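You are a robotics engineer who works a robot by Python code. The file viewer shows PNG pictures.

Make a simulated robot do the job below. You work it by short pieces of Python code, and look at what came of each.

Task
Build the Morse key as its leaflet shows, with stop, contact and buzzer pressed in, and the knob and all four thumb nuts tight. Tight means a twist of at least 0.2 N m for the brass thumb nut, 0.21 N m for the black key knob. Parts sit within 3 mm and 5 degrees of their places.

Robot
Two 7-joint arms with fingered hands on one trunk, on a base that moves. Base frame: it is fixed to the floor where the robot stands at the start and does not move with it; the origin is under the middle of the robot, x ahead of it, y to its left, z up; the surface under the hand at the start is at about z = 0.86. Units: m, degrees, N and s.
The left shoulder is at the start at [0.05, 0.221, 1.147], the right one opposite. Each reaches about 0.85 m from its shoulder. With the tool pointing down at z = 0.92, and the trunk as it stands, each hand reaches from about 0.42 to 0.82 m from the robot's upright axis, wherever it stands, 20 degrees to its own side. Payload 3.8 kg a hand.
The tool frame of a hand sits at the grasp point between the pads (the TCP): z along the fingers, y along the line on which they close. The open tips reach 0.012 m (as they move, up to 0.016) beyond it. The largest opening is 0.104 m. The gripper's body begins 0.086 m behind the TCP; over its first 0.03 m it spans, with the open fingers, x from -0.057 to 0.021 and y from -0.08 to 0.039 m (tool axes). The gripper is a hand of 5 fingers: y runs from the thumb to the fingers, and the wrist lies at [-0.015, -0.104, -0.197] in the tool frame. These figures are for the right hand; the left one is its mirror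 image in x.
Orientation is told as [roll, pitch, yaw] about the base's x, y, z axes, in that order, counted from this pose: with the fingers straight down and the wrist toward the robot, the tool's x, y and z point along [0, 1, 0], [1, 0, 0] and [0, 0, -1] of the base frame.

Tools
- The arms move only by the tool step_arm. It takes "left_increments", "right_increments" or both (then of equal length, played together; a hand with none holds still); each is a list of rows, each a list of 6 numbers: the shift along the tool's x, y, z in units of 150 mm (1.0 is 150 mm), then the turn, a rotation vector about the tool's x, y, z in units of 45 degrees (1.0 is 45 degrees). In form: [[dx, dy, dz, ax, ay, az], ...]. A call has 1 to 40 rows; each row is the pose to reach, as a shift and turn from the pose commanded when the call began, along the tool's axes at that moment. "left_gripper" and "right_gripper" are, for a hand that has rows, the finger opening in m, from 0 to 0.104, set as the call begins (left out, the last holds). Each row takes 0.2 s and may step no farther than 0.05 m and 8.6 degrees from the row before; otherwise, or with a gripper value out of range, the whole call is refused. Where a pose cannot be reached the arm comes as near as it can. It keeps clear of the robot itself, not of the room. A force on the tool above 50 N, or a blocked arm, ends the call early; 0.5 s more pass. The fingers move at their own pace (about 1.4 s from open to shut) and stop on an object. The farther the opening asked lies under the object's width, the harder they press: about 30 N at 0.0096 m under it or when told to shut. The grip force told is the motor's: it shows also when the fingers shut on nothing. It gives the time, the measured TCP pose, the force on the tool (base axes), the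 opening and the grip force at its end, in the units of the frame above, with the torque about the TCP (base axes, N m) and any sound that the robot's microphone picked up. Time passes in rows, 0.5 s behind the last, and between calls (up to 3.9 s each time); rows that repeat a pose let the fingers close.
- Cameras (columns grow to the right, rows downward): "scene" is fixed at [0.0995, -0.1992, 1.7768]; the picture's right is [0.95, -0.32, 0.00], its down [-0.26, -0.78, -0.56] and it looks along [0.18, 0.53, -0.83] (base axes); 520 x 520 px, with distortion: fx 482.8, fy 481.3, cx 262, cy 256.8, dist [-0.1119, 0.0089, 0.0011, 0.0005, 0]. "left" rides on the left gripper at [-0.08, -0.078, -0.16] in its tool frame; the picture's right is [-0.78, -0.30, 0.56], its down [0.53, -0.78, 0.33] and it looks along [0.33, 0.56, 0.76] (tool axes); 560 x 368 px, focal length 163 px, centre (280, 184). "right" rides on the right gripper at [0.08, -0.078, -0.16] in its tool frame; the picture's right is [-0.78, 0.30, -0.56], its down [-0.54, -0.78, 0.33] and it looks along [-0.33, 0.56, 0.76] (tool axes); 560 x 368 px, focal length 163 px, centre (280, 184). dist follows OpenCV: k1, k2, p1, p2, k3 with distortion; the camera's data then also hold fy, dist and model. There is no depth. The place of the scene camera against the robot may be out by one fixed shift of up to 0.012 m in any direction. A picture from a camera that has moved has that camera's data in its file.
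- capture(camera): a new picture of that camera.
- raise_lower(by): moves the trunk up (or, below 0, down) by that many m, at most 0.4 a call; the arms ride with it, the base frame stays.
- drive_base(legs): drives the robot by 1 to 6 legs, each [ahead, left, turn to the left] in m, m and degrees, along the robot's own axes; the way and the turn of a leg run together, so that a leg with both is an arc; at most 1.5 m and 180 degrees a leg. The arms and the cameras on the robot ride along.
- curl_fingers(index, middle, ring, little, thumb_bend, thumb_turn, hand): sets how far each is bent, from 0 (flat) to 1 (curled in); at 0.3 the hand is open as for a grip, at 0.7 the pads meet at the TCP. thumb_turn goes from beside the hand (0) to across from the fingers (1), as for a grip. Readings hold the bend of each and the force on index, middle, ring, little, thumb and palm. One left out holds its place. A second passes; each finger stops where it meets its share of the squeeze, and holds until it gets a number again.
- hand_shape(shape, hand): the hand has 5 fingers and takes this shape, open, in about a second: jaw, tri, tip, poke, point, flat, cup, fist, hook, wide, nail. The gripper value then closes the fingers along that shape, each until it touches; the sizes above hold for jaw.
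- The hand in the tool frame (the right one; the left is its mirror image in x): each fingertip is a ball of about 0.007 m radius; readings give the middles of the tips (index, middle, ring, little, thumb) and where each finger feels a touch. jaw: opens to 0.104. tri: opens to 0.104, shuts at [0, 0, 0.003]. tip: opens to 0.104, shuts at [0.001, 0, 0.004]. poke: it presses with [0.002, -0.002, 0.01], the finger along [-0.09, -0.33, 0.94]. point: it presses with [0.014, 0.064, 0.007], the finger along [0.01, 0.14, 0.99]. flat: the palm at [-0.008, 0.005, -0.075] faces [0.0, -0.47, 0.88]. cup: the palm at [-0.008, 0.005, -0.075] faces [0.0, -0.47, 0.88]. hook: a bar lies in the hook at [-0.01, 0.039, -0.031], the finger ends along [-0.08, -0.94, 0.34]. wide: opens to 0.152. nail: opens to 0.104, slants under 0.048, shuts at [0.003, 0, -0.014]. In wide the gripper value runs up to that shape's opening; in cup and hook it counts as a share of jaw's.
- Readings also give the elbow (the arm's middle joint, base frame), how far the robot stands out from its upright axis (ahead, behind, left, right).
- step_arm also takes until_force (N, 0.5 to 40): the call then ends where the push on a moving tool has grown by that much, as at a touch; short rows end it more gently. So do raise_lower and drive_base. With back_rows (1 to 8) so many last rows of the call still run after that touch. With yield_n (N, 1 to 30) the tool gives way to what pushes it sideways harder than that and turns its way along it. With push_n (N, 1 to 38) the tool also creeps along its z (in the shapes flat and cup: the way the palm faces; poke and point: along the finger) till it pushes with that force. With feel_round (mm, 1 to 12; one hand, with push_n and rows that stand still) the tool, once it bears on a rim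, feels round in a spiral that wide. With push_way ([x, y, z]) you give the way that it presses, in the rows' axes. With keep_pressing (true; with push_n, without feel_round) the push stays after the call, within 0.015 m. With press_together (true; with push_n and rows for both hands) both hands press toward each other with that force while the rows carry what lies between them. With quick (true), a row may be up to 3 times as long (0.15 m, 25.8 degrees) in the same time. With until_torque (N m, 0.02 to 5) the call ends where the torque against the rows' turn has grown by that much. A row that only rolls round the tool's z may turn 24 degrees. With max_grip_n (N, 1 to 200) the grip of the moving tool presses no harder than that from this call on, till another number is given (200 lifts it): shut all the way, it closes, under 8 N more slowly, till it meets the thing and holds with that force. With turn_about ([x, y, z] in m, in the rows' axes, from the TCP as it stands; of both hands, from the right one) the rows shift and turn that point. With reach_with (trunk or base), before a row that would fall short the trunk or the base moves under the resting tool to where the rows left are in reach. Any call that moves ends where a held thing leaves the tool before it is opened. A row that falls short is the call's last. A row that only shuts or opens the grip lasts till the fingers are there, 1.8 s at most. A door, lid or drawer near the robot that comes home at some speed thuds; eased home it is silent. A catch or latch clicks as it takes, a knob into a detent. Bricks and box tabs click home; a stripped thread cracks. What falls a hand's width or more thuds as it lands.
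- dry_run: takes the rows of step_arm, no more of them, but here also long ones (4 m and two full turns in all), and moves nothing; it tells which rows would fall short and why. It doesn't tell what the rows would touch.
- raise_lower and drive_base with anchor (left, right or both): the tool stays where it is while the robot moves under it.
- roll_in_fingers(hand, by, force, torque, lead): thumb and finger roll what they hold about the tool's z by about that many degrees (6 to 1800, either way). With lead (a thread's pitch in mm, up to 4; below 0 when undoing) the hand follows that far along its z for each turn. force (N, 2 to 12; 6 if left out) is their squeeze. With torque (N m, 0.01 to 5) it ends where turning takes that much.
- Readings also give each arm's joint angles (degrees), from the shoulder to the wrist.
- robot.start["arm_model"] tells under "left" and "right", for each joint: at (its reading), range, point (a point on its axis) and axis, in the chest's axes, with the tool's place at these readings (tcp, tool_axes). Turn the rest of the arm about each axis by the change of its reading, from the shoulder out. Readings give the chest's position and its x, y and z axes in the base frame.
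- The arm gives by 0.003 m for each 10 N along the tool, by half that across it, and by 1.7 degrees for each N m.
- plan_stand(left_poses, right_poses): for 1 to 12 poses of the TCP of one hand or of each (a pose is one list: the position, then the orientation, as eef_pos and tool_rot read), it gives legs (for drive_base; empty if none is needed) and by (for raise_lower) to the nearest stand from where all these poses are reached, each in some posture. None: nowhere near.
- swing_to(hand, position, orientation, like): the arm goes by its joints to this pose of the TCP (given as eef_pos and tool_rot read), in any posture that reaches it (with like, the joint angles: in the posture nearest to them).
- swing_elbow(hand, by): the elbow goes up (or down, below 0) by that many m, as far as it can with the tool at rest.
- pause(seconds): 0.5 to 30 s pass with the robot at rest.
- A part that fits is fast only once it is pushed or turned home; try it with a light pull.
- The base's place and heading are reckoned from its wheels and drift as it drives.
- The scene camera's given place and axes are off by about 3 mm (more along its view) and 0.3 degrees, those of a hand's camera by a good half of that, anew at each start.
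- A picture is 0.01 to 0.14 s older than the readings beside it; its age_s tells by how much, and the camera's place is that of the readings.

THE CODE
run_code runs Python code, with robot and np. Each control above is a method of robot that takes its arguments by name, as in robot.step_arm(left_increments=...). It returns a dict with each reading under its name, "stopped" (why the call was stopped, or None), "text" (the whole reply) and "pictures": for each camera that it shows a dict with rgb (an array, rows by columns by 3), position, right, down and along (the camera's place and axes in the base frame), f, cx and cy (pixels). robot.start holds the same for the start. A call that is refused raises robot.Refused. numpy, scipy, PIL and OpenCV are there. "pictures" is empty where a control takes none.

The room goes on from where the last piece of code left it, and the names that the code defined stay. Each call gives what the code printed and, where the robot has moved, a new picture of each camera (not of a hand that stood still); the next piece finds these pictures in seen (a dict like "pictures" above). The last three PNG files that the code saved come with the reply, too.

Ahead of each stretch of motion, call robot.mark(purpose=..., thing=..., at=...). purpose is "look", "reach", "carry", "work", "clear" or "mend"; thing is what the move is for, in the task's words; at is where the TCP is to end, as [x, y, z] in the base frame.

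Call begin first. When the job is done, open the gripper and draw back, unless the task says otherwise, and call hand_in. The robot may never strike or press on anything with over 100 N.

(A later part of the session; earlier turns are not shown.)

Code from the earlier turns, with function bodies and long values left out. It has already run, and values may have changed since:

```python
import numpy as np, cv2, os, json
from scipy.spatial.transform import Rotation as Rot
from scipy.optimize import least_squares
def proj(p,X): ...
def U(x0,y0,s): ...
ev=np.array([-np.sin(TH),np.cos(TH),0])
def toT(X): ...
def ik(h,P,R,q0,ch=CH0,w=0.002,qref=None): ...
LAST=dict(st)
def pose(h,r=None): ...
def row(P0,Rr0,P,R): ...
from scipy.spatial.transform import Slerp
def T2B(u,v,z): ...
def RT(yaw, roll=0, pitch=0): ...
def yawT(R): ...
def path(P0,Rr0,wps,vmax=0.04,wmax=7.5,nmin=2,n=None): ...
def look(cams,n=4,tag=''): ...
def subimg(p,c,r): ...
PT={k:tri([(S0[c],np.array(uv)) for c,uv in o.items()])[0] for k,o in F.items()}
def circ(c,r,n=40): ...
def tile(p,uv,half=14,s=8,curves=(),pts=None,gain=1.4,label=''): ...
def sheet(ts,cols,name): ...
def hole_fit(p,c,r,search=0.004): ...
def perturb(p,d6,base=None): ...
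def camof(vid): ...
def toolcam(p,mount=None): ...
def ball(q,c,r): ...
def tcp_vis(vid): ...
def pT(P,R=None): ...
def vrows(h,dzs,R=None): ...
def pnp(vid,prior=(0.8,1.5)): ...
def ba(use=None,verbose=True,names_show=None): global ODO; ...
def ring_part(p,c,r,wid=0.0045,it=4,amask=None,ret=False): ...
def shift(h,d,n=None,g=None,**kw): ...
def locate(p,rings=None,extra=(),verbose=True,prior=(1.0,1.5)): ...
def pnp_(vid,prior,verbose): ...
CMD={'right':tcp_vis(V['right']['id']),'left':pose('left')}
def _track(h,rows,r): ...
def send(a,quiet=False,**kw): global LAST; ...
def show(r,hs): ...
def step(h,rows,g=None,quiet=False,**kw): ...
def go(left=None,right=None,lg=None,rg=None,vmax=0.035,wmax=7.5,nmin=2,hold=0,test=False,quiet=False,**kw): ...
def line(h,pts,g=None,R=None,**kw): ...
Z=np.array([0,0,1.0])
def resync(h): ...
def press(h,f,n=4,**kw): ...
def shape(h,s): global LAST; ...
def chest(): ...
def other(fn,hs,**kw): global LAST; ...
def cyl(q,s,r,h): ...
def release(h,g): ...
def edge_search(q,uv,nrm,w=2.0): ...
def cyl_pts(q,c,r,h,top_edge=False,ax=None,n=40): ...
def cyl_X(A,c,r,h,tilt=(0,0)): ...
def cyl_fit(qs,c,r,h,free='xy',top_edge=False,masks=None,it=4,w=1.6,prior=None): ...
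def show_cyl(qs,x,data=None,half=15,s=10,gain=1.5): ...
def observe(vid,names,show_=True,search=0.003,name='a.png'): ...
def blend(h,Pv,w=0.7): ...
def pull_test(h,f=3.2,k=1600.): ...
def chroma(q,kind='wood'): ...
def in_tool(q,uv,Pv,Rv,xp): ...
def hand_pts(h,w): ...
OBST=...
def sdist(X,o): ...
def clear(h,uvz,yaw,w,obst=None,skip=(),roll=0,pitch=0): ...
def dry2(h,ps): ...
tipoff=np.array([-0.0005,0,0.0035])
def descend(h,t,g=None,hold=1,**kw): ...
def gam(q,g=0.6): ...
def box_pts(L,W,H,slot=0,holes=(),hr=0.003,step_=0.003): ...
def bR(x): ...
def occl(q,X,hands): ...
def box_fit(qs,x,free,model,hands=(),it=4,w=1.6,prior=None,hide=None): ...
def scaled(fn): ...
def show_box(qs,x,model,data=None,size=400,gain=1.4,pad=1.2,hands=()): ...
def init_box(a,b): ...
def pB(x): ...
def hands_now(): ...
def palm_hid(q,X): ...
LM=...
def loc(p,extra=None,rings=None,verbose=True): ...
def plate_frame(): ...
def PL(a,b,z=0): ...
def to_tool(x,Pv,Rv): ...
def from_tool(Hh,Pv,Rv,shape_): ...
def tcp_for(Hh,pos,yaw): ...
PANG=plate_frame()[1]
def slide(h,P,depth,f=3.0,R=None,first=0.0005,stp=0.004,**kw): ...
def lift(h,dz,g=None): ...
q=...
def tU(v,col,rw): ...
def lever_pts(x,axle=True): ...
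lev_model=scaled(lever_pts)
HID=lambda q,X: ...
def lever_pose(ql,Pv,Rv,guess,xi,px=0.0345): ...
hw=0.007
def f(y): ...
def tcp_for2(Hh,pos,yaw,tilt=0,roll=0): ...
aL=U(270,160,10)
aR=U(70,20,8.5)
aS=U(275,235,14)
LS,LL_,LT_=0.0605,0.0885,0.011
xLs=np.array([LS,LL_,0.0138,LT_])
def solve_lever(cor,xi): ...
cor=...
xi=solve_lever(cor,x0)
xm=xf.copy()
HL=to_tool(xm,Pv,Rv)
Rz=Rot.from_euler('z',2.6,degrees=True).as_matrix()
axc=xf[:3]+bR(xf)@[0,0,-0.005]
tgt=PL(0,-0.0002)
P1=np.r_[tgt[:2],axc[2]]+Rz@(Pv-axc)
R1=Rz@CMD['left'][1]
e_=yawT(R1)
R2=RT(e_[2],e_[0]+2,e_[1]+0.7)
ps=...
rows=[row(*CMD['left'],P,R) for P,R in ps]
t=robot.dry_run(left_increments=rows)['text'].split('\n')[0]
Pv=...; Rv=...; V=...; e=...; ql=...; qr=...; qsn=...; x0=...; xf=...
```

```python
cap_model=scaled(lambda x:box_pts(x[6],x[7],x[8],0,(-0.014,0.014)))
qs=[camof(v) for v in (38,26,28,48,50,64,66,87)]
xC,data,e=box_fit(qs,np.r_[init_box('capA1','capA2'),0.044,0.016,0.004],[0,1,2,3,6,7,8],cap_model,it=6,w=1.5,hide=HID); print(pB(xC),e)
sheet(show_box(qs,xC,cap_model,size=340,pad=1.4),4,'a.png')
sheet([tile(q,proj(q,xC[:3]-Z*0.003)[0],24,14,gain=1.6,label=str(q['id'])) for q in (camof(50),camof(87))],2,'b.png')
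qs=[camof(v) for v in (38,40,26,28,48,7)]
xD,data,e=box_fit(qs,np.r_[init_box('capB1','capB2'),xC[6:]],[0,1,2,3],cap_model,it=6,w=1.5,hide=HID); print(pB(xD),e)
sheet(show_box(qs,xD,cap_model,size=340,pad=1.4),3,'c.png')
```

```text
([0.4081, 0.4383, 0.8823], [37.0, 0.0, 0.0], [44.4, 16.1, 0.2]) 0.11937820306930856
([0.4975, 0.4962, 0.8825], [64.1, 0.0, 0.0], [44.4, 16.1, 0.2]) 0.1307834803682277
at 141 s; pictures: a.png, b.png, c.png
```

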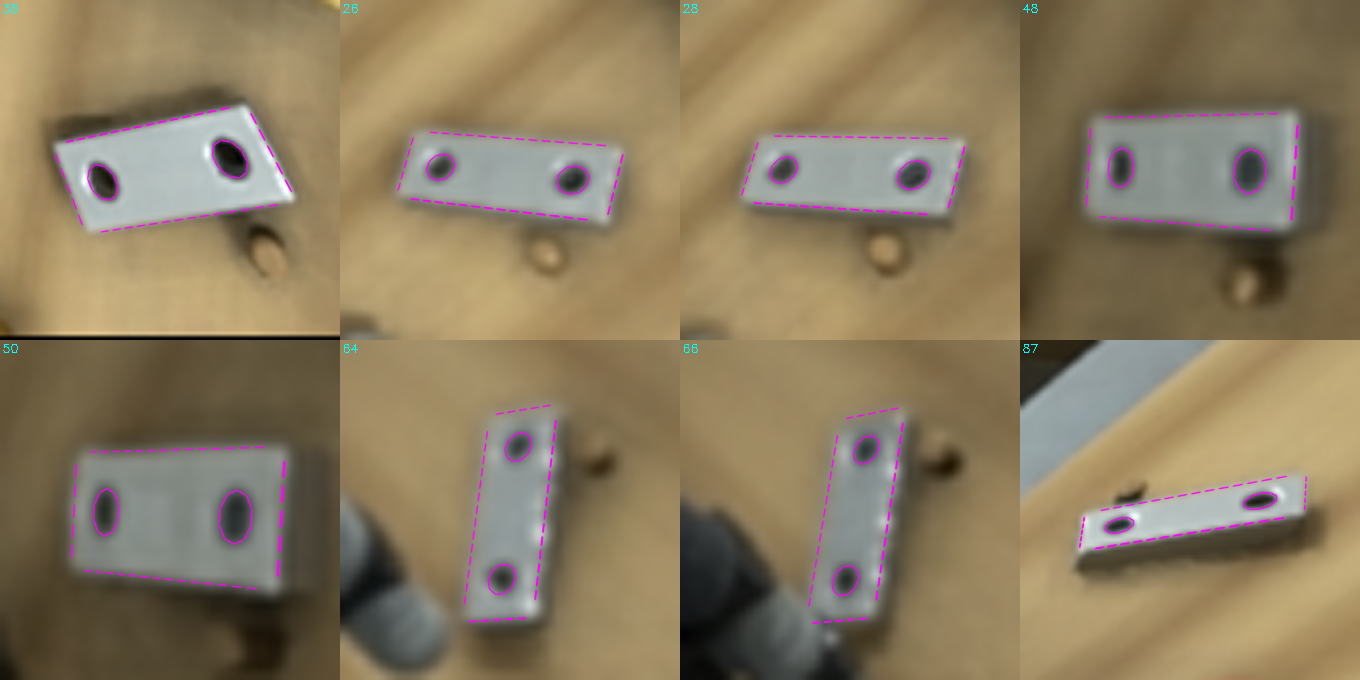

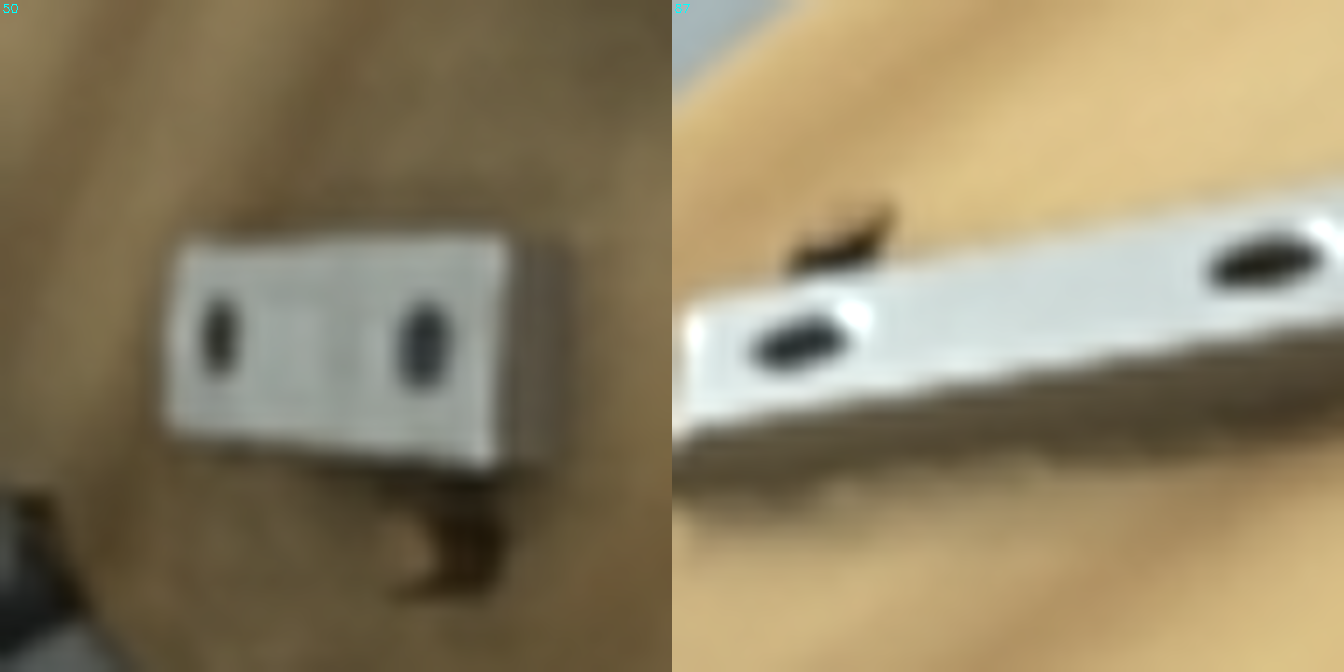

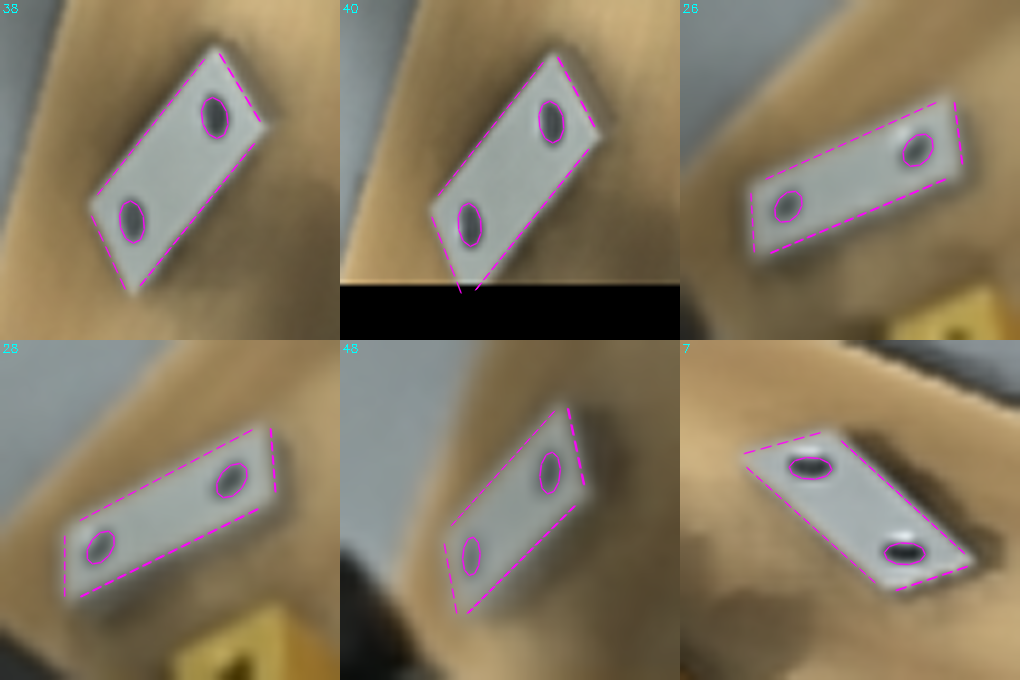

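```python
import os
print(sorted(os.listdir('.')))
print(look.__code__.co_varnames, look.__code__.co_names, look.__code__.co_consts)
r=look(['scene','left','right'],4,'lever seated')
print(r if not isinstance(r,dict) else r.keys())
print(type(V), len(V))
```

```text
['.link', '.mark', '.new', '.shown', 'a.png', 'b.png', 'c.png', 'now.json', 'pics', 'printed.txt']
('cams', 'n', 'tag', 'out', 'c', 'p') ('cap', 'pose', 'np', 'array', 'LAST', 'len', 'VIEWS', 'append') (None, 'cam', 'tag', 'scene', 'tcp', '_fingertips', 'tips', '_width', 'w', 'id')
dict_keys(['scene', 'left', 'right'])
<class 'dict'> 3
at 141 s; pictures: none, as the robot has not moved
```

```python
V=r
from PIL import Image
for c,n in zip(['scene','left','right'],['a.png','b.png','c.png']):
    im=np.clip(V[c]['rgb'],0,255).astype(np.uint8)
    Image.fromarray(im).resize((im.shape[1]*2,im.shape[0]*2),Image.LANCZOS).save(n)
print({c:V[c]['id'] for c in V})
print(os.listdir('pics')[:20])
print(PT)
print(OBST)
```

```text
{'scene': 96, 'left': 97, 'right': 98}
['147_right.json', '645_scene.json', '220_scene.json', '001_scene.png', '576_scene.json', '221_right.png', '178_left.png', '312_left.png', '273_left.json', '544_left.json', '507_left.png', '266_left.png', '265_left.png', '573_right.png', '513_scene.png', '462_right.json', '371_left.png', '493_left.png', '636_left.json', '522_right.json']
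{'h_copper': array([0.38757406, 0.24500212, 0.87871683]), 'h_yellow': array([0.35289336, 0.23818116, 0.87869784]), 'h_white': array([0.35605132, 0.34424763, 0.87868258]), 'ring_green': array([0.37033697, 0.39499914, 0.87872801]), 'ring_red': array([0.31505774, 0.37742129, 0.87870991]), 'pin_spring': array([0.37982641, 0.27013172, 0.88707125]), 'postFL': array([0.39112766, 0.32000583, 0.91248506]), 'postNR': array([0.35026053, 0.27758525, 0.91237994]), 'plateFR': array([0.45652418, 0.21209894, 0.86980134]), 'plateNR': array([0.35523369, 0.17940008, 0.86752724]), 'plateFL': array([0.38881903, 0.42723105, 0.86637615]), 'plateNL': array([0.28750518, 0.39369996, 0.86582558]), 'nutA': array([0.48035998, 0.10626931, 0.88841409]), 'nutB': array([0.39681311, 0.0564612 , 0.88838996]), 'nutC': array([ 0.48687783, -0.01630539,  0.88840235]), 'nutD': array([ 0.42883117, -0.04708579,  0.88843874]), 'disc': array([0.51079715, 0.05433091, 0.88675947]), 'washA': array([0.43261422, 0.11349208, 0.88503722]), 'washB': array([0.45619063, 0.03903888, 0.88468609]), 'green': array([0.38139771, 0.09242066, 0.88612284]), 'buzzer': array([ 0.5387867 , -0.01565438,  0.89023091]), 'knob': array([0.40906902, 0.00322132, 0.90048782]), 'trayR_FL': array([0.51416533, 0.17399053, 0.86685394]), 'trayR_NL': array([0.34006937, 0.11924886, 0.8682347 ]), 'trayR_FR': array([ 0.58055907, -0.0404925 ,  0.86922764]), 'trayR_NR': array([ 0.40815627, -0.09497174,  0.86262772]), 'red': array([0.32464695, 0.50243998, 0.88635833]), 'contact': array([0.37284906, 0.50329413, 0.88949203]), 'weight': array([0.34543212, 0.56341893, 0.89377656]), 'stop': array([0.21179495, 0.61521235, 0.89138361]), 'spring': array([0.22352385, 0.58314044, 0.88823402]), 'blkA1': array([0.25448183, 0.48282198, 0.90241873]), 'blkA2': array([0.28237853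, 0.48608981, 0.90240921]), 'blkB1': array([0.26745565, 0.60534095, 0.90270604]), 'blkB2': array([0.26946009, 0.63491923, 0.89975688]), 'capA1': array([0.24735662, 0.53023777, 0.88242852]), 'capA2': array([0.26350219, 0.55304429, 0.88225629]), 'capB1': array([0.32129505, 0.61047838, 0.88235631]), 'capB2': array([0.32524576, 0.63827526, 0.88222694]), 'trayL_FR': array([0.41760044, 0.48741635, 0.85995143]), 'trayL_NR': array([0.24193061, 0.42842753, 0.86693856]), 'trayL_FL': array([0.34649664, 0.69761389, 0.87139896]), 'lever_pinR': array([0.50147136, 0.53484444, 0.88448678]), 'buzzP': array([0.35317066, 0.23832122, 0.89432668]), 'stopP': array([0.35589422, 0.34370463, 0.89467491]), 'postFR': array([0.39965149, 0.29329455, 0.92813934]), 'postNL': array([0.34189784, 0.3043183 , 0.92881354]), 'termG': array([0.37058967, 0.39487171, 0.90770698]), 'termR': array([0.31554318, 0.37750597, 0.90746805]), 'lv_stud_top': array([0.46991499, 0.66232524, 0.88877301]), 'lv_pin_top': array([0.50491891, 0.54197439, 0.8834304 ]), 'lv_axle_near': array([0.46115788, 0.58162004, 0.86789153]), 'lv_axle_far': array([0.52431237, 0.59890776, 0.8662036 ]), 'lv_short_near_top': array([0.50349985, 0.53029862, 0.8702764 ]), 'lv_long_near_top': array([0.46219203, 0.6704061 , 0.87262073])}
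{'FL': ('c', 0.47000000000000003, 0.186, 0.0025, 0.8786, 0.9126000000000001), 'NR': ('c', 0.418, 0.15799999999999997, 0.0025, 0.8786, 0.9126000000000001), 'FR': ('c', 0.47000000000000003, 0.15799999999999997, 0.0027, 0.8786, 0.9286000000000001), 'NL': ('c', 0.418, 0.186, 0.0027, 0.8786, 0.9286000000000001), 'tG': ('c', 0.4732, 0.2638, 0.0027, 0.8786, 0.9076000000000001), 'tR': ('c', 0.4152, 0.2638, 0.0027, 0.8786, 0.9076000000000001), 'buzzer': ('c', 0.4088, 0.1198, 0.012, 0.8786, 0.8946000000000001), 'contact': ('c', 0.444, 0.1158, 0.008, 0.8786, 0.8911), 'stop': ('c', 0.444, 0.22, 0.008, 0.8786, 0.8946000000000001), 'spring': ('c', 0.4438, 0.1417, 0.006, 0.8786, 0.8946000000000001), 'blkF': ('b', 0.4698, 0.1717, 0.008, 0.022, 0.8786, 0.9056000000000001, 0), 'blkN': ('b', 0.4178, 0.1717, 0.008, 0.022, 0.8786, 0.9056000000000001, 0)}
at 141 s; pictures: a.png, b.png, c.png
```

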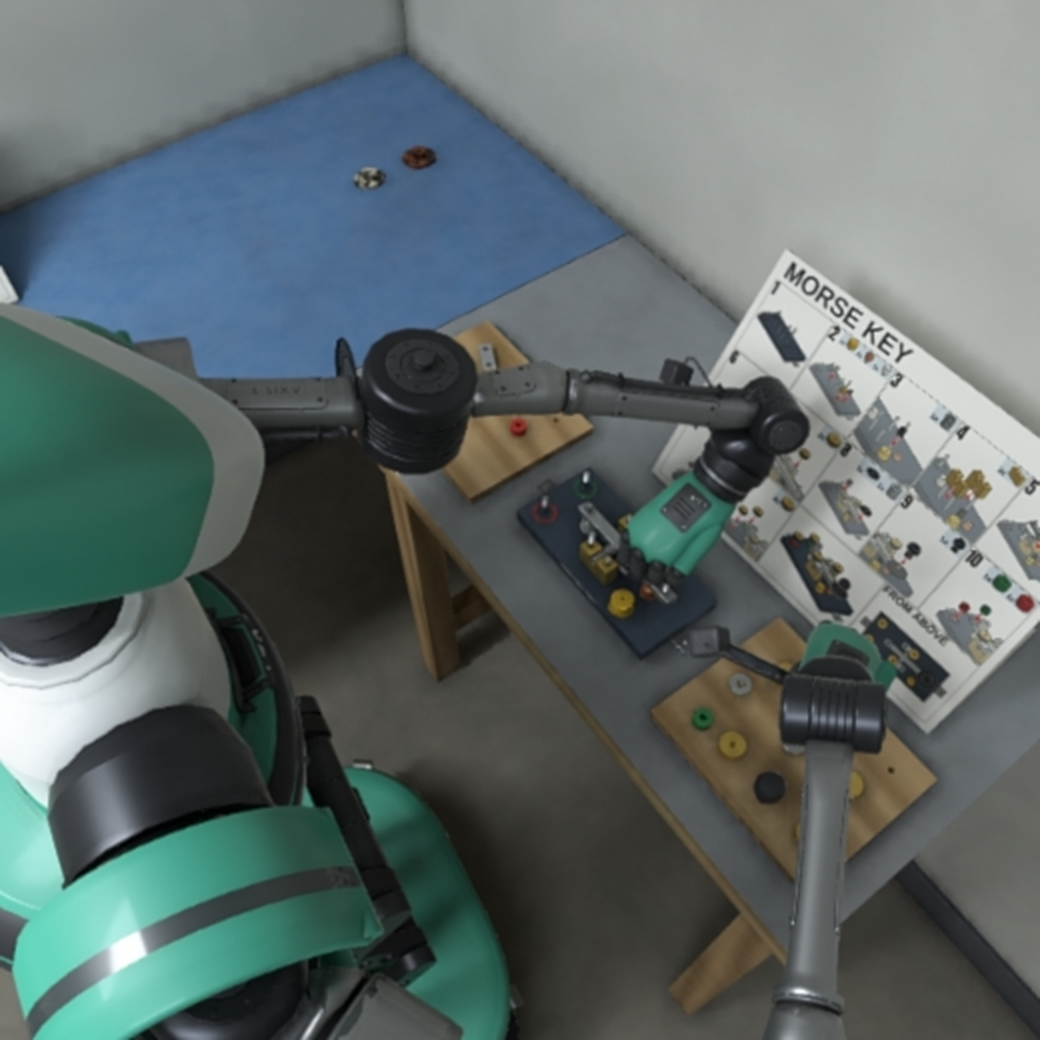

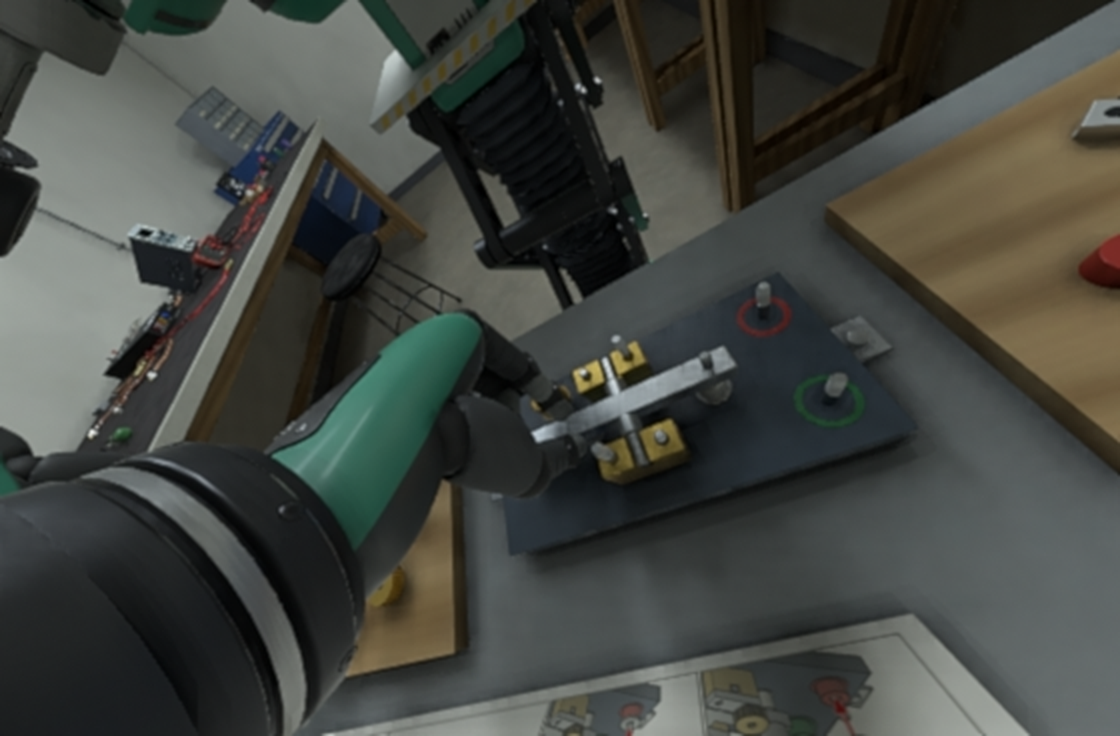

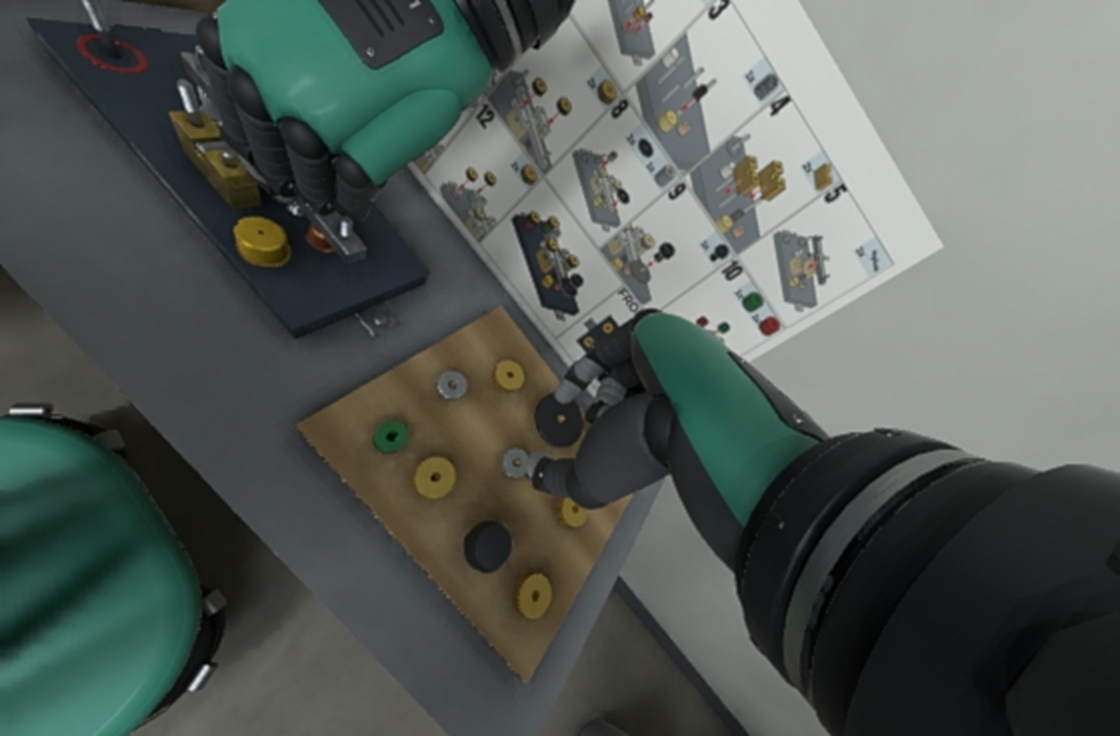

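```python
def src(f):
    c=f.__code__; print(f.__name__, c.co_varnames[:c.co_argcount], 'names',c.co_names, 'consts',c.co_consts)
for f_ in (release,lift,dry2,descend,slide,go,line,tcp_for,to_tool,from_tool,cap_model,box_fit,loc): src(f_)
print(xC,xD)
print(pT(*CMD['left']))
ps=[(T2B(0.4444,0.1347,0.955),RT(-175)),(T2B(0.425,0.30,0.975),RT(-160)),(T2B(0.4081,0.4383,0.93),RT(-143)),(T2B(0.4081,0.4383,0.887),RT(-143)),(T2B(0.4081,0.4383,0.96),RT(-143)),(T2B(0.47,0.1717,0.96),RT(-90)),(T2B(0.47,0.1717,0.918),RT(-90)),(T2B(0.47,0.1717,0.96),RT(-90)),(T2B(0.4975,0.4962,0.95),RT(-116)),(T2B(0.4975,0.4962,0.887),RT(-116)),(T2B(0.418,0.1717,0.96),RT(-90)),(T2B(0.418,0.1717,0.918),RT(-90))]
try:
    print(dry2('left',ps))
except Exception as e:
    import traceback; traceback.print_exc()
```

```text
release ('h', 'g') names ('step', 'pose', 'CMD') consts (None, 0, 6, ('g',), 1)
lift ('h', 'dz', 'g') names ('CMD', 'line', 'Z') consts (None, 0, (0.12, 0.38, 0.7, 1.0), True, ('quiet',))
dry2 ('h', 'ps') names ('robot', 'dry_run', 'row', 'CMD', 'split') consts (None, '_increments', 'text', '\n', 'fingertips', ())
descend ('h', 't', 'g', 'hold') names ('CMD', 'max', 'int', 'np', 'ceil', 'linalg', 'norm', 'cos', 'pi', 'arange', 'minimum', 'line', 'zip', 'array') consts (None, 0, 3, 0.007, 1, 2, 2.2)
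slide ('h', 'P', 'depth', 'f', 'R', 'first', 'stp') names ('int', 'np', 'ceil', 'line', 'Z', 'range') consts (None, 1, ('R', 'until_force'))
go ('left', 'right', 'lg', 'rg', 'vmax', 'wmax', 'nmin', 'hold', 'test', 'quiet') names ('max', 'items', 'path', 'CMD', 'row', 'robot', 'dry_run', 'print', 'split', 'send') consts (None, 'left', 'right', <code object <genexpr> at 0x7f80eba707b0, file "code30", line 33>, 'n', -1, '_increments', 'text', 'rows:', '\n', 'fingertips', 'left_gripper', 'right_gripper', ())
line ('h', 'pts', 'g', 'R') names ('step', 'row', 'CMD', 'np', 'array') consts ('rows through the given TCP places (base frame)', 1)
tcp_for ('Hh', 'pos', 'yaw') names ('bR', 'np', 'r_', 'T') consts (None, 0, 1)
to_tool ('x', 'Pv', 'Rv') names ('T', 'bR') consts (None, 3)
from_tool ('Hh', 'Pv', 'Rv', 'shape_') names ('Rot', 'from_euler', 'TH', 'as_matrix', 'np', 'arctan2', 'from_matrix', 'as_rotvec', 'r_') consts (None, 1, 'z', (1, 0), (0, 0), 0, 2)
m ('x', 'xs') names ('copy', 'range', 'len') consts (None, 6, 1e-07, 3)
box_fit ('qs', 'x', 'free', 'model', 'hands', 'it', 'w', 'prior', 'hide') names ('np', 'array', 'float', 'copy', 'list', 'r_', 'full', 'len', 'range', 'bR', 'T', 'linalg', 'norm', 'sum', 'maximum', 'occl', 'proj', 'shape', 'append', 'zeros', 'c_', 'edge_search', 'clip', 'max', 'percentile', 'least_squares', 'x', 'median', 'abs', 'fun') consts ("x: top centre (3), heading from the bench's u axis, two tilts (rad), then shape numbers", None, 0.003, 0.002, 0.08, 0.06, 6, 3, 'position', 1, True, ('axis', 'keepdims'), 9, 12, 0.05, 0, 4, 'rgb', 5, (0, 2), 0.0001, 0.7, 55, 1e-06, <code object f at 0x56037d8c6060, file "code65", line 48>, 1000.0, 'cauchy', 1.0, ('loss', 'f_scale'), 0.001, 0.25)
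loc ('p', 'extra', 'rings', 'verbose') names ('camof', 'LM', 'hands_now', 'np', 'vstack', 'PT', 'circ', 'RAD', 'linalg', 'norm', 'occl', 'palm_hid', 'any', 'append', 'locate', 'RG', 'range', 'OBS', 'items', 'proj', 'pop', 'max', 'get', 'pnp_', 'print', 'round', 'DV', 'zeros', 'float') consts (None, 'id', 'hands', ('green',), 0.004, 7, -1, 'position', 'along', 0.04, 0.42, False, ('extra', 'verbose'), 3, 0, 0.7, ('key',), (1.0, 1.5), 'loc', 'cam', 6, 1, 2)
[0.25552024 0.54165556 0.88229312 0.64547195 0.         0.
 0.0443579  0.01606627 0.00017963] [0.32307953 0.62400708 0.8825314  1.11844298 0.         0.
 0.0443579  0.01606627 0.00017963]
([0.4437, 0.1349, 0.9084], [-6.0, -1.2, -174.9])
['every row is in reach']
at 141 s; pictures: scene
```

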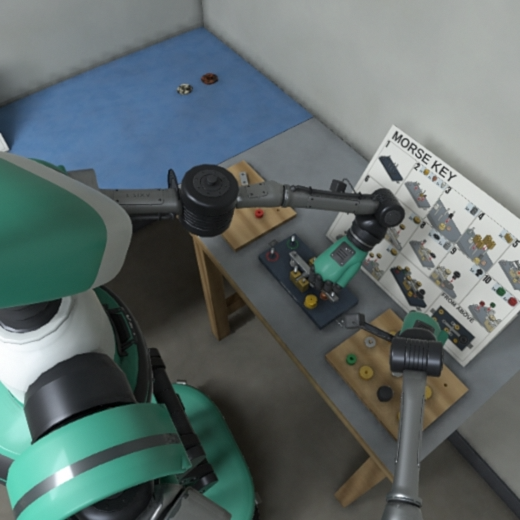

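```python
robot.mark(purpose='clear',thing='lever',at=list(CMD['left'][0]+Z*0.04))
release('left',0.022)
r=lift('left',0.04)
V=look(['scene','left','right'],4,'lever released')
print({c:V[c]['id'] for c in V}, pT(*pose('left')))
ts=[tile(V[c],proj(V[c],PL(0,0,0.025)),half=45,s=5,gain=1.5) for c in ('left','right','scene')]
sheet(ts,3,'a.png')
q0=np.array(LAST['left_joint angles'])
for P,R in ps:
    o=ik('left',P,R,q0,ch=chest())
    q0=o[0] if isinstance(o,tuple) else o
    print(pT(P,R), o)
```

```text
left uvz=[0.4429 0.1331 0.905 ] rot=[  -5.7   -0.9 -175. ] F=[0.3, -0.4, -0.5] Tq=[-0.02, -0.01, -0.01] w=0.0234 grip=0.1 ff=[0.0, 0.0, 0.1, 0.0, 0.0, 0.0] q= [82, -6, -96, 21, 111, -110, -136]
   t 142.4 stopped: None {'left_mean force': [0.33, 0.39, 0.48], 'right_mean force': [-0.06, -0.21, 0.06]} []
   meas-cmd mm [-0.7 -1.8 -3.4]
{'scene': 99, 'left': 100, 'right': 101} ([0.4445, 0.134, 0.9476], [-5.7, -0.9, -174.9])
Traceback (most recent call last):
  File "code101", line 7, in <module>
    ts=[tile(V[c],proj(V[c],PL(0,0,0.025)),half=45,s=5,gain=1.5) for c in ('left','right','scene')]
        ~~~~^^^^^^^^^^^^^^^^^^^^^^^^^^^^^^^^^^^^^^^^^^^^^^^^^^^^
  File "code17", line 27, in tile
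    x0,y0=int(round(uv[0]))-half,int(round(uv[1]))-half
              ~~~~~^^^^^^^
TypeError: type numpy.ndarray doesn't define __round__ method
at 144 s; pictures: scene, left
```

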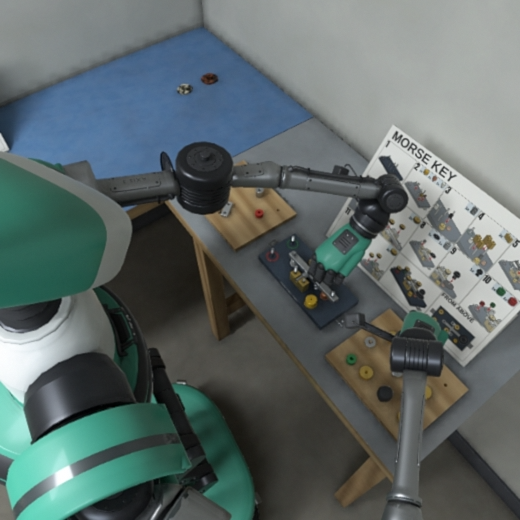

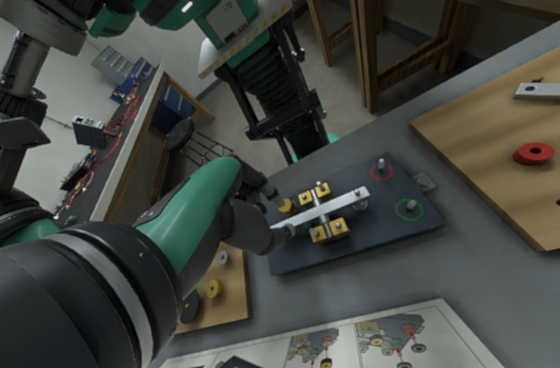

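```python
ts=[tile(V[c],np.ravel(proj(V[c],PL(0,0,0.025))),half=48,s=6,gain=1.5) for c in ('left','right')]
sheet(ts,2,'a.png')
q0=np.array(LAST['left_joint angles'])
for P,R in ps:
    o=ik('left',P,R,q0,ch=chest())
    q0=o[0] if isinstance(o,tuple) else o
    print(pT(P,R), o)
```

```text
([0.4444, 0.1347, 0.955], [0.0, 0.0, -175.0]) (array([  87.18993066,    6.31363662,  -92.40509008,   41.9034453 ,
        116.27319086, -107.36394745, -128.61009173]), np.float64(2.3376637448453065e-07), np.float64(0.00048254191607714384))
([0.425, 0.3, 0.975], [0.0, 0.0, -160.0]) (array([  90.17547506,   42.41436896,  -93.8174514 ,   74.97081154,
        121.44300168, -101.61306843, -117.99923776]), np.float64(8.489739430591743e-08), np.float64(0.00022292613085859043))
([0.4081, 0.4383, 0.93], [0.0, 0.0, -143.0]) (array([  79.42312515,   62.46682431,  -86.64009311,   77.98513762,
        117.47213864,  -98.36371706, -120.02229356]), np.float64(9.514460969674268e-08), np.float64(0.00020578678031875372))
([0.4081, 0.4383, 0.887], [0.0, 0.0, -143.0]) (array([  72.43870133,   60.11561903,  -83.39479876,   74.57959018,
        114.36509723,  -95.68148472, -122.85420544]), np.float64(6.83231704945875e-08), np.float64(0.0001850320566479004))
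([0.4081, 0.4383, 0.96], [0.0, 0.0, -143.0]) (array([  83.72818592,   63.57995226,  -87.8035304 ,   79.61536253,
        119.25007306, -100.72307285, -118.02465616]), np.float64(9.994132982758863e-08), np.float64(0.00021893192062634955))
([0.47, 0.1717, 0.96], [0.0, 0.0, -90.0]) (array([ 72.51897328,  41.214719  , -71.73205057,  86.097405  ,
        99.34541822, -65.08135997, -45.29625613]), np.float64(1.8840763282012893e-06), np.float64(0.0003404557197242772))
([0.47, 0.1717, 0.918], [0.0, 0.0, -90.0]) (array([ 65.11875275,  39.14355492, -67.42171074,  83.7424595 ,
        94.56621523, -64.37782327, -48.04940004]), np.float64(1.1489168491952103e-06), np.float64(0.00020507818568266247))
([0.47, 0.1717, 0.96], [0.0, 0.0, -90.0]) (array([ 67.26779185,  39.59444504, -64.14391703,  86.09813238,
        94.55572771, -68.92911728, -44.78749692]), np.float64(1.1245050840407844e-08), np.float64(3.854287489497003e-05))
([0.4975, 0.4962, 0.95], [0.0, 0.0, -116.0]) (array([  78.19282999,   51.47054747,  -74.94274772,   43.93487958,
        114.64847046, -101.49324306, -114.59874697]), np.float64(8.126485858200406e-07), np.float64(0.0003746918805446508))
([0.4975, 0.4962, 0.887], [0.0, 0.0, -116.0]) (array([  71.14492089,   45.95102177,  -70.06013867,   35.25272465,
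        109.9549373 ,  -98.72564247, -121.03689154]), np.float64(1.824939236220274e-07), np.float64(0.00037044574596011004))
([0.418, 0.1717, 0.96], [0.0, 0.0, -90.0]) (array([ 63.89433679,  46.05768197, -64.05940214, 100.25860906,
        92.08753721, -66.26820612, -37.0827842 ]), np.float64(2.714416325742852e-07), np.float64(6.615456802461495e-05))
([0.418, 0.1717, 0.918], [0.0, 0.0, -90.0]) (array([ 58.37762246,  44.65775213, -63.27742821,  97.99343143,
        88.82352487, -63.83474226, -40.11325465]), np.float64(7.69434665808236e-09), np.float64(2.480003436765136e-05))
at 144 s; pictures: a.png
```

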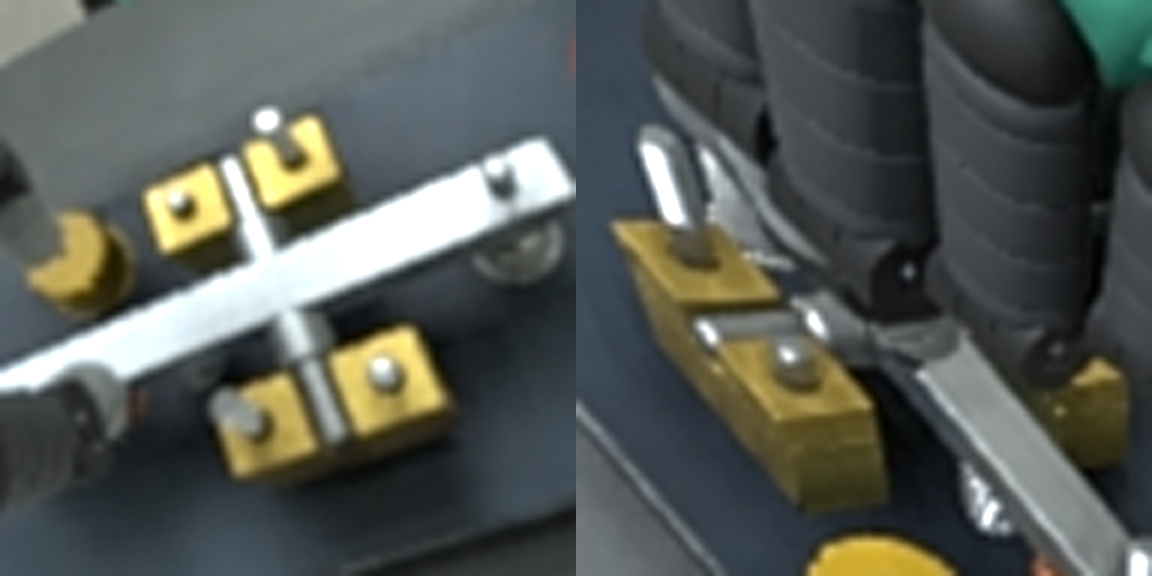

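```python
cA=toT(xC[:3]); hA=np.degrees(xC[3]); print(cA,hA)
robot.mark(purpose='reach',thing='cap',at=list(T2B(cA[0],cA[1],0.887)))
r=go(left=[(T2B(0.44,0.19,0.985),RT(-170)),(T2B(0.415,0.40,0.985),RT(-148)),(T2B(cA[0],cA[1],0.918),RT(hA-180))],lg=0.057,vmax=0.04,hold=1)
V=look(['scene','left'],6,'over capA')
q=V['left']; loc(q)
Pv,Rv=tcp_vis(q['id']); print('vis',pT(Pv,Rv))
```

```text
[[0.40810549 0.43832779 0.88229312]] 36.98281870299264
Traceback (most recent call last):
  File "code103", line 3, in <module>
    robot.mark(purpose='reach',thing='cap',at=list(T2B(cA[0],cA[1],0.887)))
                                                             ~~^^^
IndexError: index 1 is out of bounds for axis 0 with size 1
at 144 s; pictures: none, as the robot has not moved
```

```python
def tT(X): return np.ravel(toT(X))
cA=tT(xC[:3]); hA=np.degrees(xC[3]); print(cA,hA)
robot.mark(purpose='reach',thing='cap',at=list(T2B(cA[0],cA[1],0.887)))
r=go(left=[(T2B(0.44,0.19,0.985),RT(-170)),(T2B(0.415,0.40,0.985),RT(-148)),(T2B(cA[0],cA[1],0.918),RT(hA-180))],lg=0.057,vmax=0.04,hold=1)
V=look(['scene','left'],6,'over capA')
q=V['left']; loc(q)
Pv,Rv=tcp_vis(q['id']); print('vis',pT(Pv,Rv))
```

```text
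[0.40810549 0.43832779 0.88229312] 36.98281870299264
left uvz=[0.4064 0.4404 0.9162] rot=[   0.4   -0.3 -142.7] F=[-0.5, 0.3, -0.3] Tq=[-0.01, 0.0, 0.0] w=0.0560 grip=0.1 ff=[0.1, 0.0, 0.0, 0.1, 0.0, 0.0] q= [81, 62, -91, 77, 119, -96, -122]
   t 146.8 stopped: None {} []
   meas-cmd mm [-1.7  2.1 -1.8]
loc 103 left [ 0.2 -0.3  0.4  0.5 -0.5  0.8] {'weight': 0.25, 'capA1': 0.29, 'capA2': 0.32, 'capB1': 0.13, 'capB2': 0.1}
vis ([0.408, 0.4398, 0.9171], [0.38, -0.29, -142.62])
at 147 s; pictures: scene, left
```

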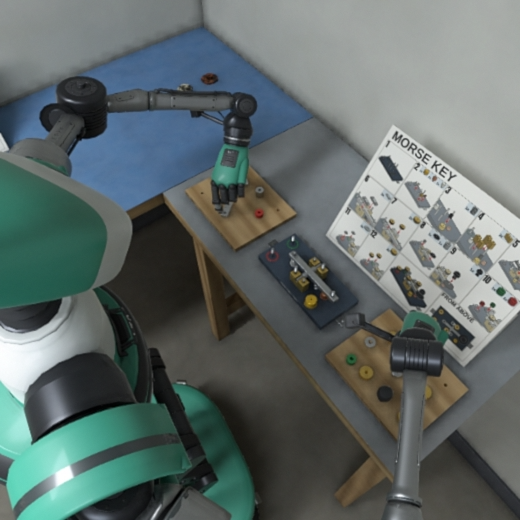

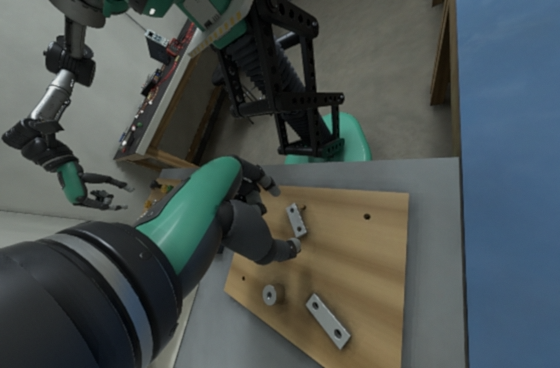

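```python
qc=camof(q['id'])
xC2=xC.copy(); xC2[8]=0.005; xD2=xD.copy(); xD2[8]=0.005
ts=[tile(qc,np.ravel(proj(qc,x[:3])),half=36,s=8,gain=1.5) for x in (xC2,xD2)]
sheet(ts,2,'a.png')
o=box_fit([qc],xD2,[0,1,3,8],cap_model,hands=hands_now())
print(o[0] if isinstance(o,tuple) else o, type(o))
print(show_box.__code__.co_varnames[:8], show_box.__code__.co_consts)
```

```text
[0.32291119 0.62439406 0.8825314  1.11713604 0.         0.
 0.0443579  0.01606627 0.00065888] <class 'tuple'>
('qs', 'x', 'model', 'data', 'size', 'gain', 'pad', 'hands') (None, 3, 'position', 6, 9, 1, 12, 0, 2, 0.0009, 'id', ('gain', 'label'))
at 147 s; pictures: a.png
```

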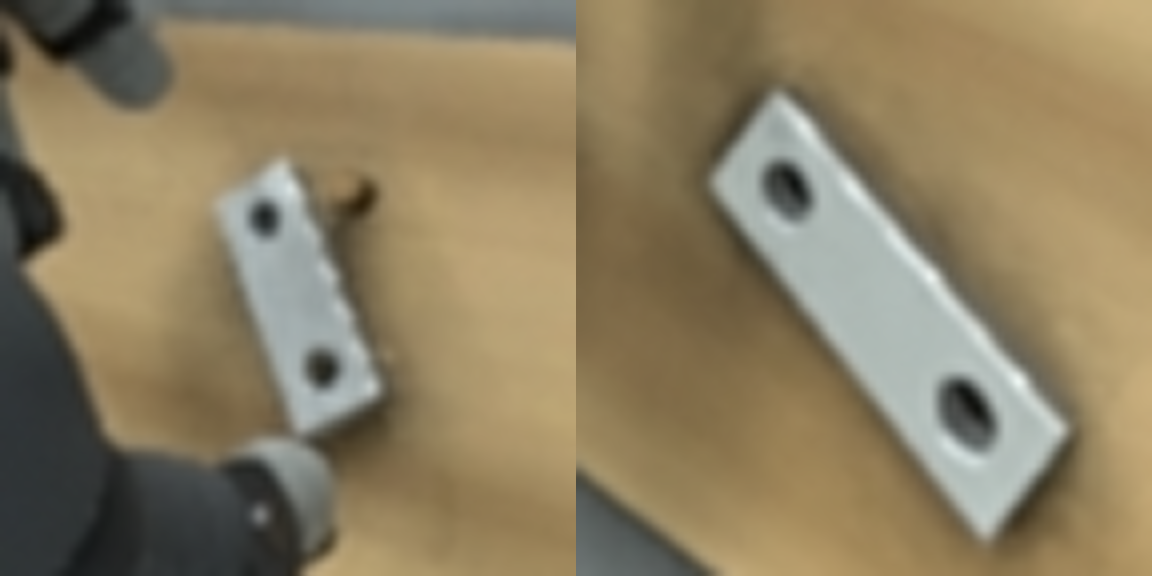

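```python
xC2[8]=0.006
xf,dat=box_fit([qc],xC2,[0,1,3],cap_model,hands=hands_now())[:2]
print(tT(xf[:3]),np.degrees(xf[3]), cA, hA)
show_box([qc],xf,cap_model,dat)
print(LAST['left_fingertips'], tipoff if 'tipoff' in globals() else None)
print(to_tool(xf,Pv,Rv))
```

```text
[0.4077315  0.43852388 0.88229312] 36.98050251278199 [0.40810549 0.43832779 0.88229312] 36.98281870299264
[[-0.0002, 0.0354, 0.0038], [0.0085, -0.0038, -0.0467], [0.025, -0.0074, -0.0553], [0.0363, -0.0081, -0.0615], [-0.0005, -0.0375, 0.0024]] [-0.0005  0.      0.0035]
(array([0.00060348, 0.0007722 , 0.0348373 ]), array([[ 0.00705206, -0.99995267,  0.00670293],
       [-0.99996253, -0.00701815,  0.00506825],
       [-0.00502097, -0.00673842, -0.99996469]]))
at 147 s; pictures: none, as the robot has not moved
```

```python
CMD['left']=(Pv,CMD['left'][1])
Rg=RT(np.degrees(xf[3])-180)
tgt=xf[:3]-Rg@np.array([-0.0003,-0.0005,0]); tgt[2]=0.8915
descend('left',tgt,hold=0)
r=slide('left',tgt,0.008,f=2.0,stp=0.003)
V=look(['left'],4,'at capA'); q=V['left']; loc(q); Pv,Rv=tcp_vis(q['id']); print('vis',pT(Pv,Rv))
print(LAST['left_touch'] if 'left_touch' in LAST else None, LAST['left_fingertips'])
qc=camof(q['id'])
xf2,dat=box_fit([qc],xf,[0,1,3],cap_model,hands=hands_now())[:2]
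print(tT(xf2[:3]),np.degrees(xf2[3]),to_tool(xf2,Pv,Rv)[0])
sheet([tile(qc,np.ravel(proj(qc,xf2[:3])),half=40,s=8,gain=1.5)],1,'a.png')
```

```text
left uvz=[0.4082 0.4374 0.8926] rot=[   0.4   -0.3 -142.8] F=[0.8, -0.5, 0.7] Tq=[0.03, 0.02, -0.01] w=0.0560 grip=0.0 ff=[0.1, 0.0, 0.0, 0.1, 0.1, 0.0] q= [78, 61, -91, 75, 118, -94, -124]
   t 148.0 stopped: None {} []
   meas-cmd mm [ 0.7 -0.6  1.1]
left uvz=[0.4085 0.4383 0.8864] rot=[   0.5   -0.2 -142.8] F=[0.2, 0.4, 0.8] Tq=[0.01, -0.03, 0.01] w=0.0572 grip=0.1 ff=[0.2, 0.1, 0.0, 0.1, 0.9, 0.1] q= [78, 61, -91, 75, 118, -93, -124]
   t 149.6 stopped: stopped in row 4 (left hand): the force on the tool changed by as much as was asked; the commanded pose now lies on the row's line, as far along as the tool got {'left_touch': [None, None, None, None, [-0.0041, -0.0409, 0.0116]]} []
   meas-cmd mm [1.  0.3 0. ]
loc 104 left [ 0.6 -0.  -0.2  0.6  0.3  0.1] {'weight': 0.04, 'capA1': 0.28, 'capA2': 0.07, 'capB1': 0.14, 'capB2': 0.25}
vis ([0.4088, 0.4384, 0.8865], [0.51, -0.23, -142.67])
[None, None, None, None, [-0.0041, -0.0409, 0.0116]] [[-0.0002, 0.0354, 0.0038], [0.0085, -0.0038, -0.0467], [0.025, -0.0074, -0.0553], [0.0363, -0.0081, -0.0615], [-0.0005, -0.0375, 0.0024]]
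[0.40789604 0.43848987 0.88229312] 36.733570064019894 [-0.00069703  0.00065657  0.00420063]
at 150 s; pictures: scene, left, a.png
```

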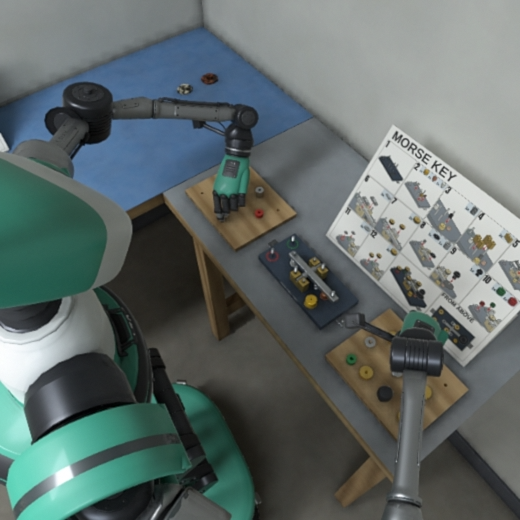

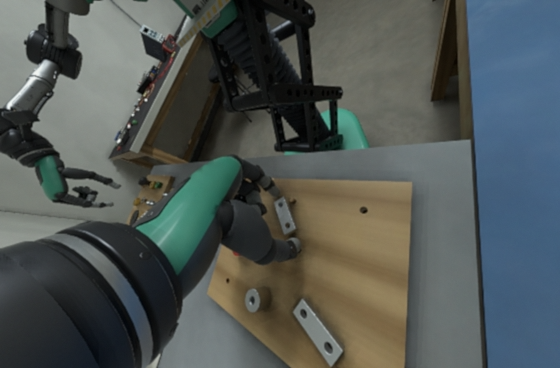

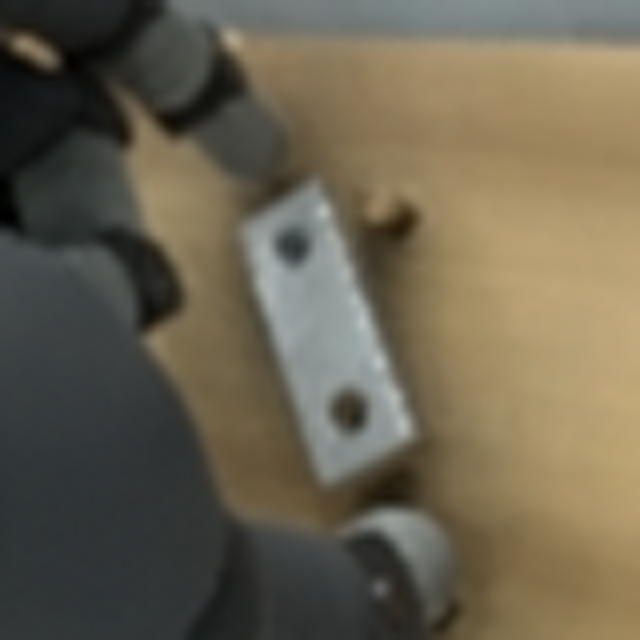

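```python
CMD['left']=(CMD['left'][0]+Z*0.0003,CMD['left'][1])
r=step('left',[[0,0,-0.0003/0.15,0,0,0]],g=0.0,max_grip_n=14)
print(LAST['left_fingertips'])
```

```text
left uvz=[0.4071 0.4371 0.8878] rot=[   0.4   -0.2 -142.8] F=[0.7, -0.2, 0.2] Tq=[-0.01, 0.01, -0.05] w=0.0447 grip=0.0 ff=[0.1, 0.1, 0.1, 0.0, 0.1, 0.0] q= [78, 61, -91, 75, 118, -93, -124]
   t 150.3 stopped: None {} []
   meas-cmd mm [-0.4 -0.9  0.8]
[[-0.0004, 0.028, 0.0039], [0.0085, -0.0038, -0.0467], [0.025, -0.0074, -0.0553], [0.0363, -0.0081, -0.0615], [0.0004, -0.0305, 0.0029]]
at 150 s; pictures: scene, left
```

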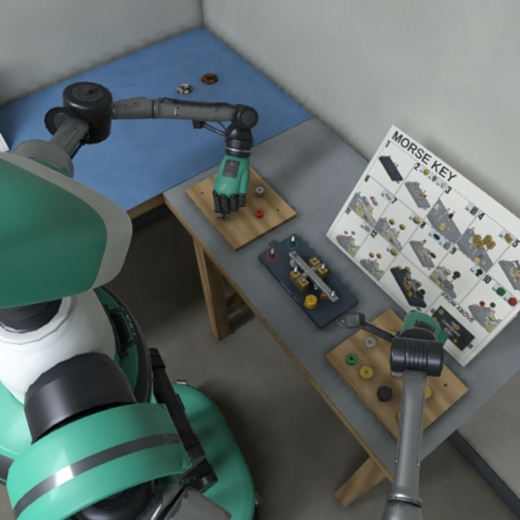

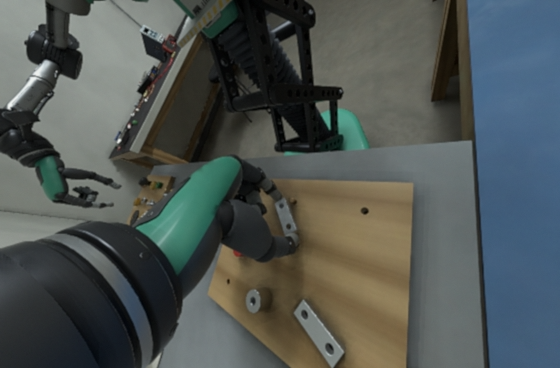

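```python
def st(h):
    return {k:LAST[k] for k in LAST if k.startswith(h) and any(s in k for s in ('width','gripper_force','finger forces','fingertips','touch','wrist_force'))}
V=look(['left'],4,'capA gripped'); print(LAST['t'], st('left'))
q=V['left']; 
for k in ('capA1','capA2'):
    if k in LM: LM.remove(k) if isinstance(LM,list) else LM.pop(k)
loc(q); Pv,Rv=tcp_vis(q['id']); print('vis',pT(Pv,Rv))
qc=camof(q['id'])
xf2,dat=box_fit([qc],xf,[0,1,3],cap_model,hands=hands_now())[:2]
print(tT(xf2[:3]),np.degrees(xf2[3]),to_tool(xf2,Pv,Rv)[0])
show_box([qc],xf2,cap_model,dat)
```

```text
150.3 {'left_wrist_force': [0.7, -0.2, 0.2], 'left_width': 0.0447, 'left_gripper_force': 0.0, 'left_finger forces': [0.1, 0.1, 0.1, 0.0, 0.1, 0.0], 'left_fingertips': [[-0.0004, 0.028, 0.0039], [0.0085, -0.0038, -0.0467], [0.025, -0.0074, -0.0553], [0.0363, -0.0081, -0.0615], [0.0004, -0.0305, 0.0029]]}
loc 105 left [ 0.1  0.2 -0.5  0.8  1.3  1.3] {'weight': 0.23, 'capB1': 0.3, 'capB2': 0.02}
vis ([0.4079, 0.4379, 0.8875], [0.41, -0.21, -142.72])
[0.40802965 0.43893891 0.88229312] 37.152611928893116 [-0.00084312 -0.00074776  0.00516072]
at 150 s; pictures: none, as the robot has not moved
```

```python
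rr=robot.capture(camera='left')
print(rr['text'])
```

```text
taken
at 150 s; pictures: none, as the robot has not moved
```

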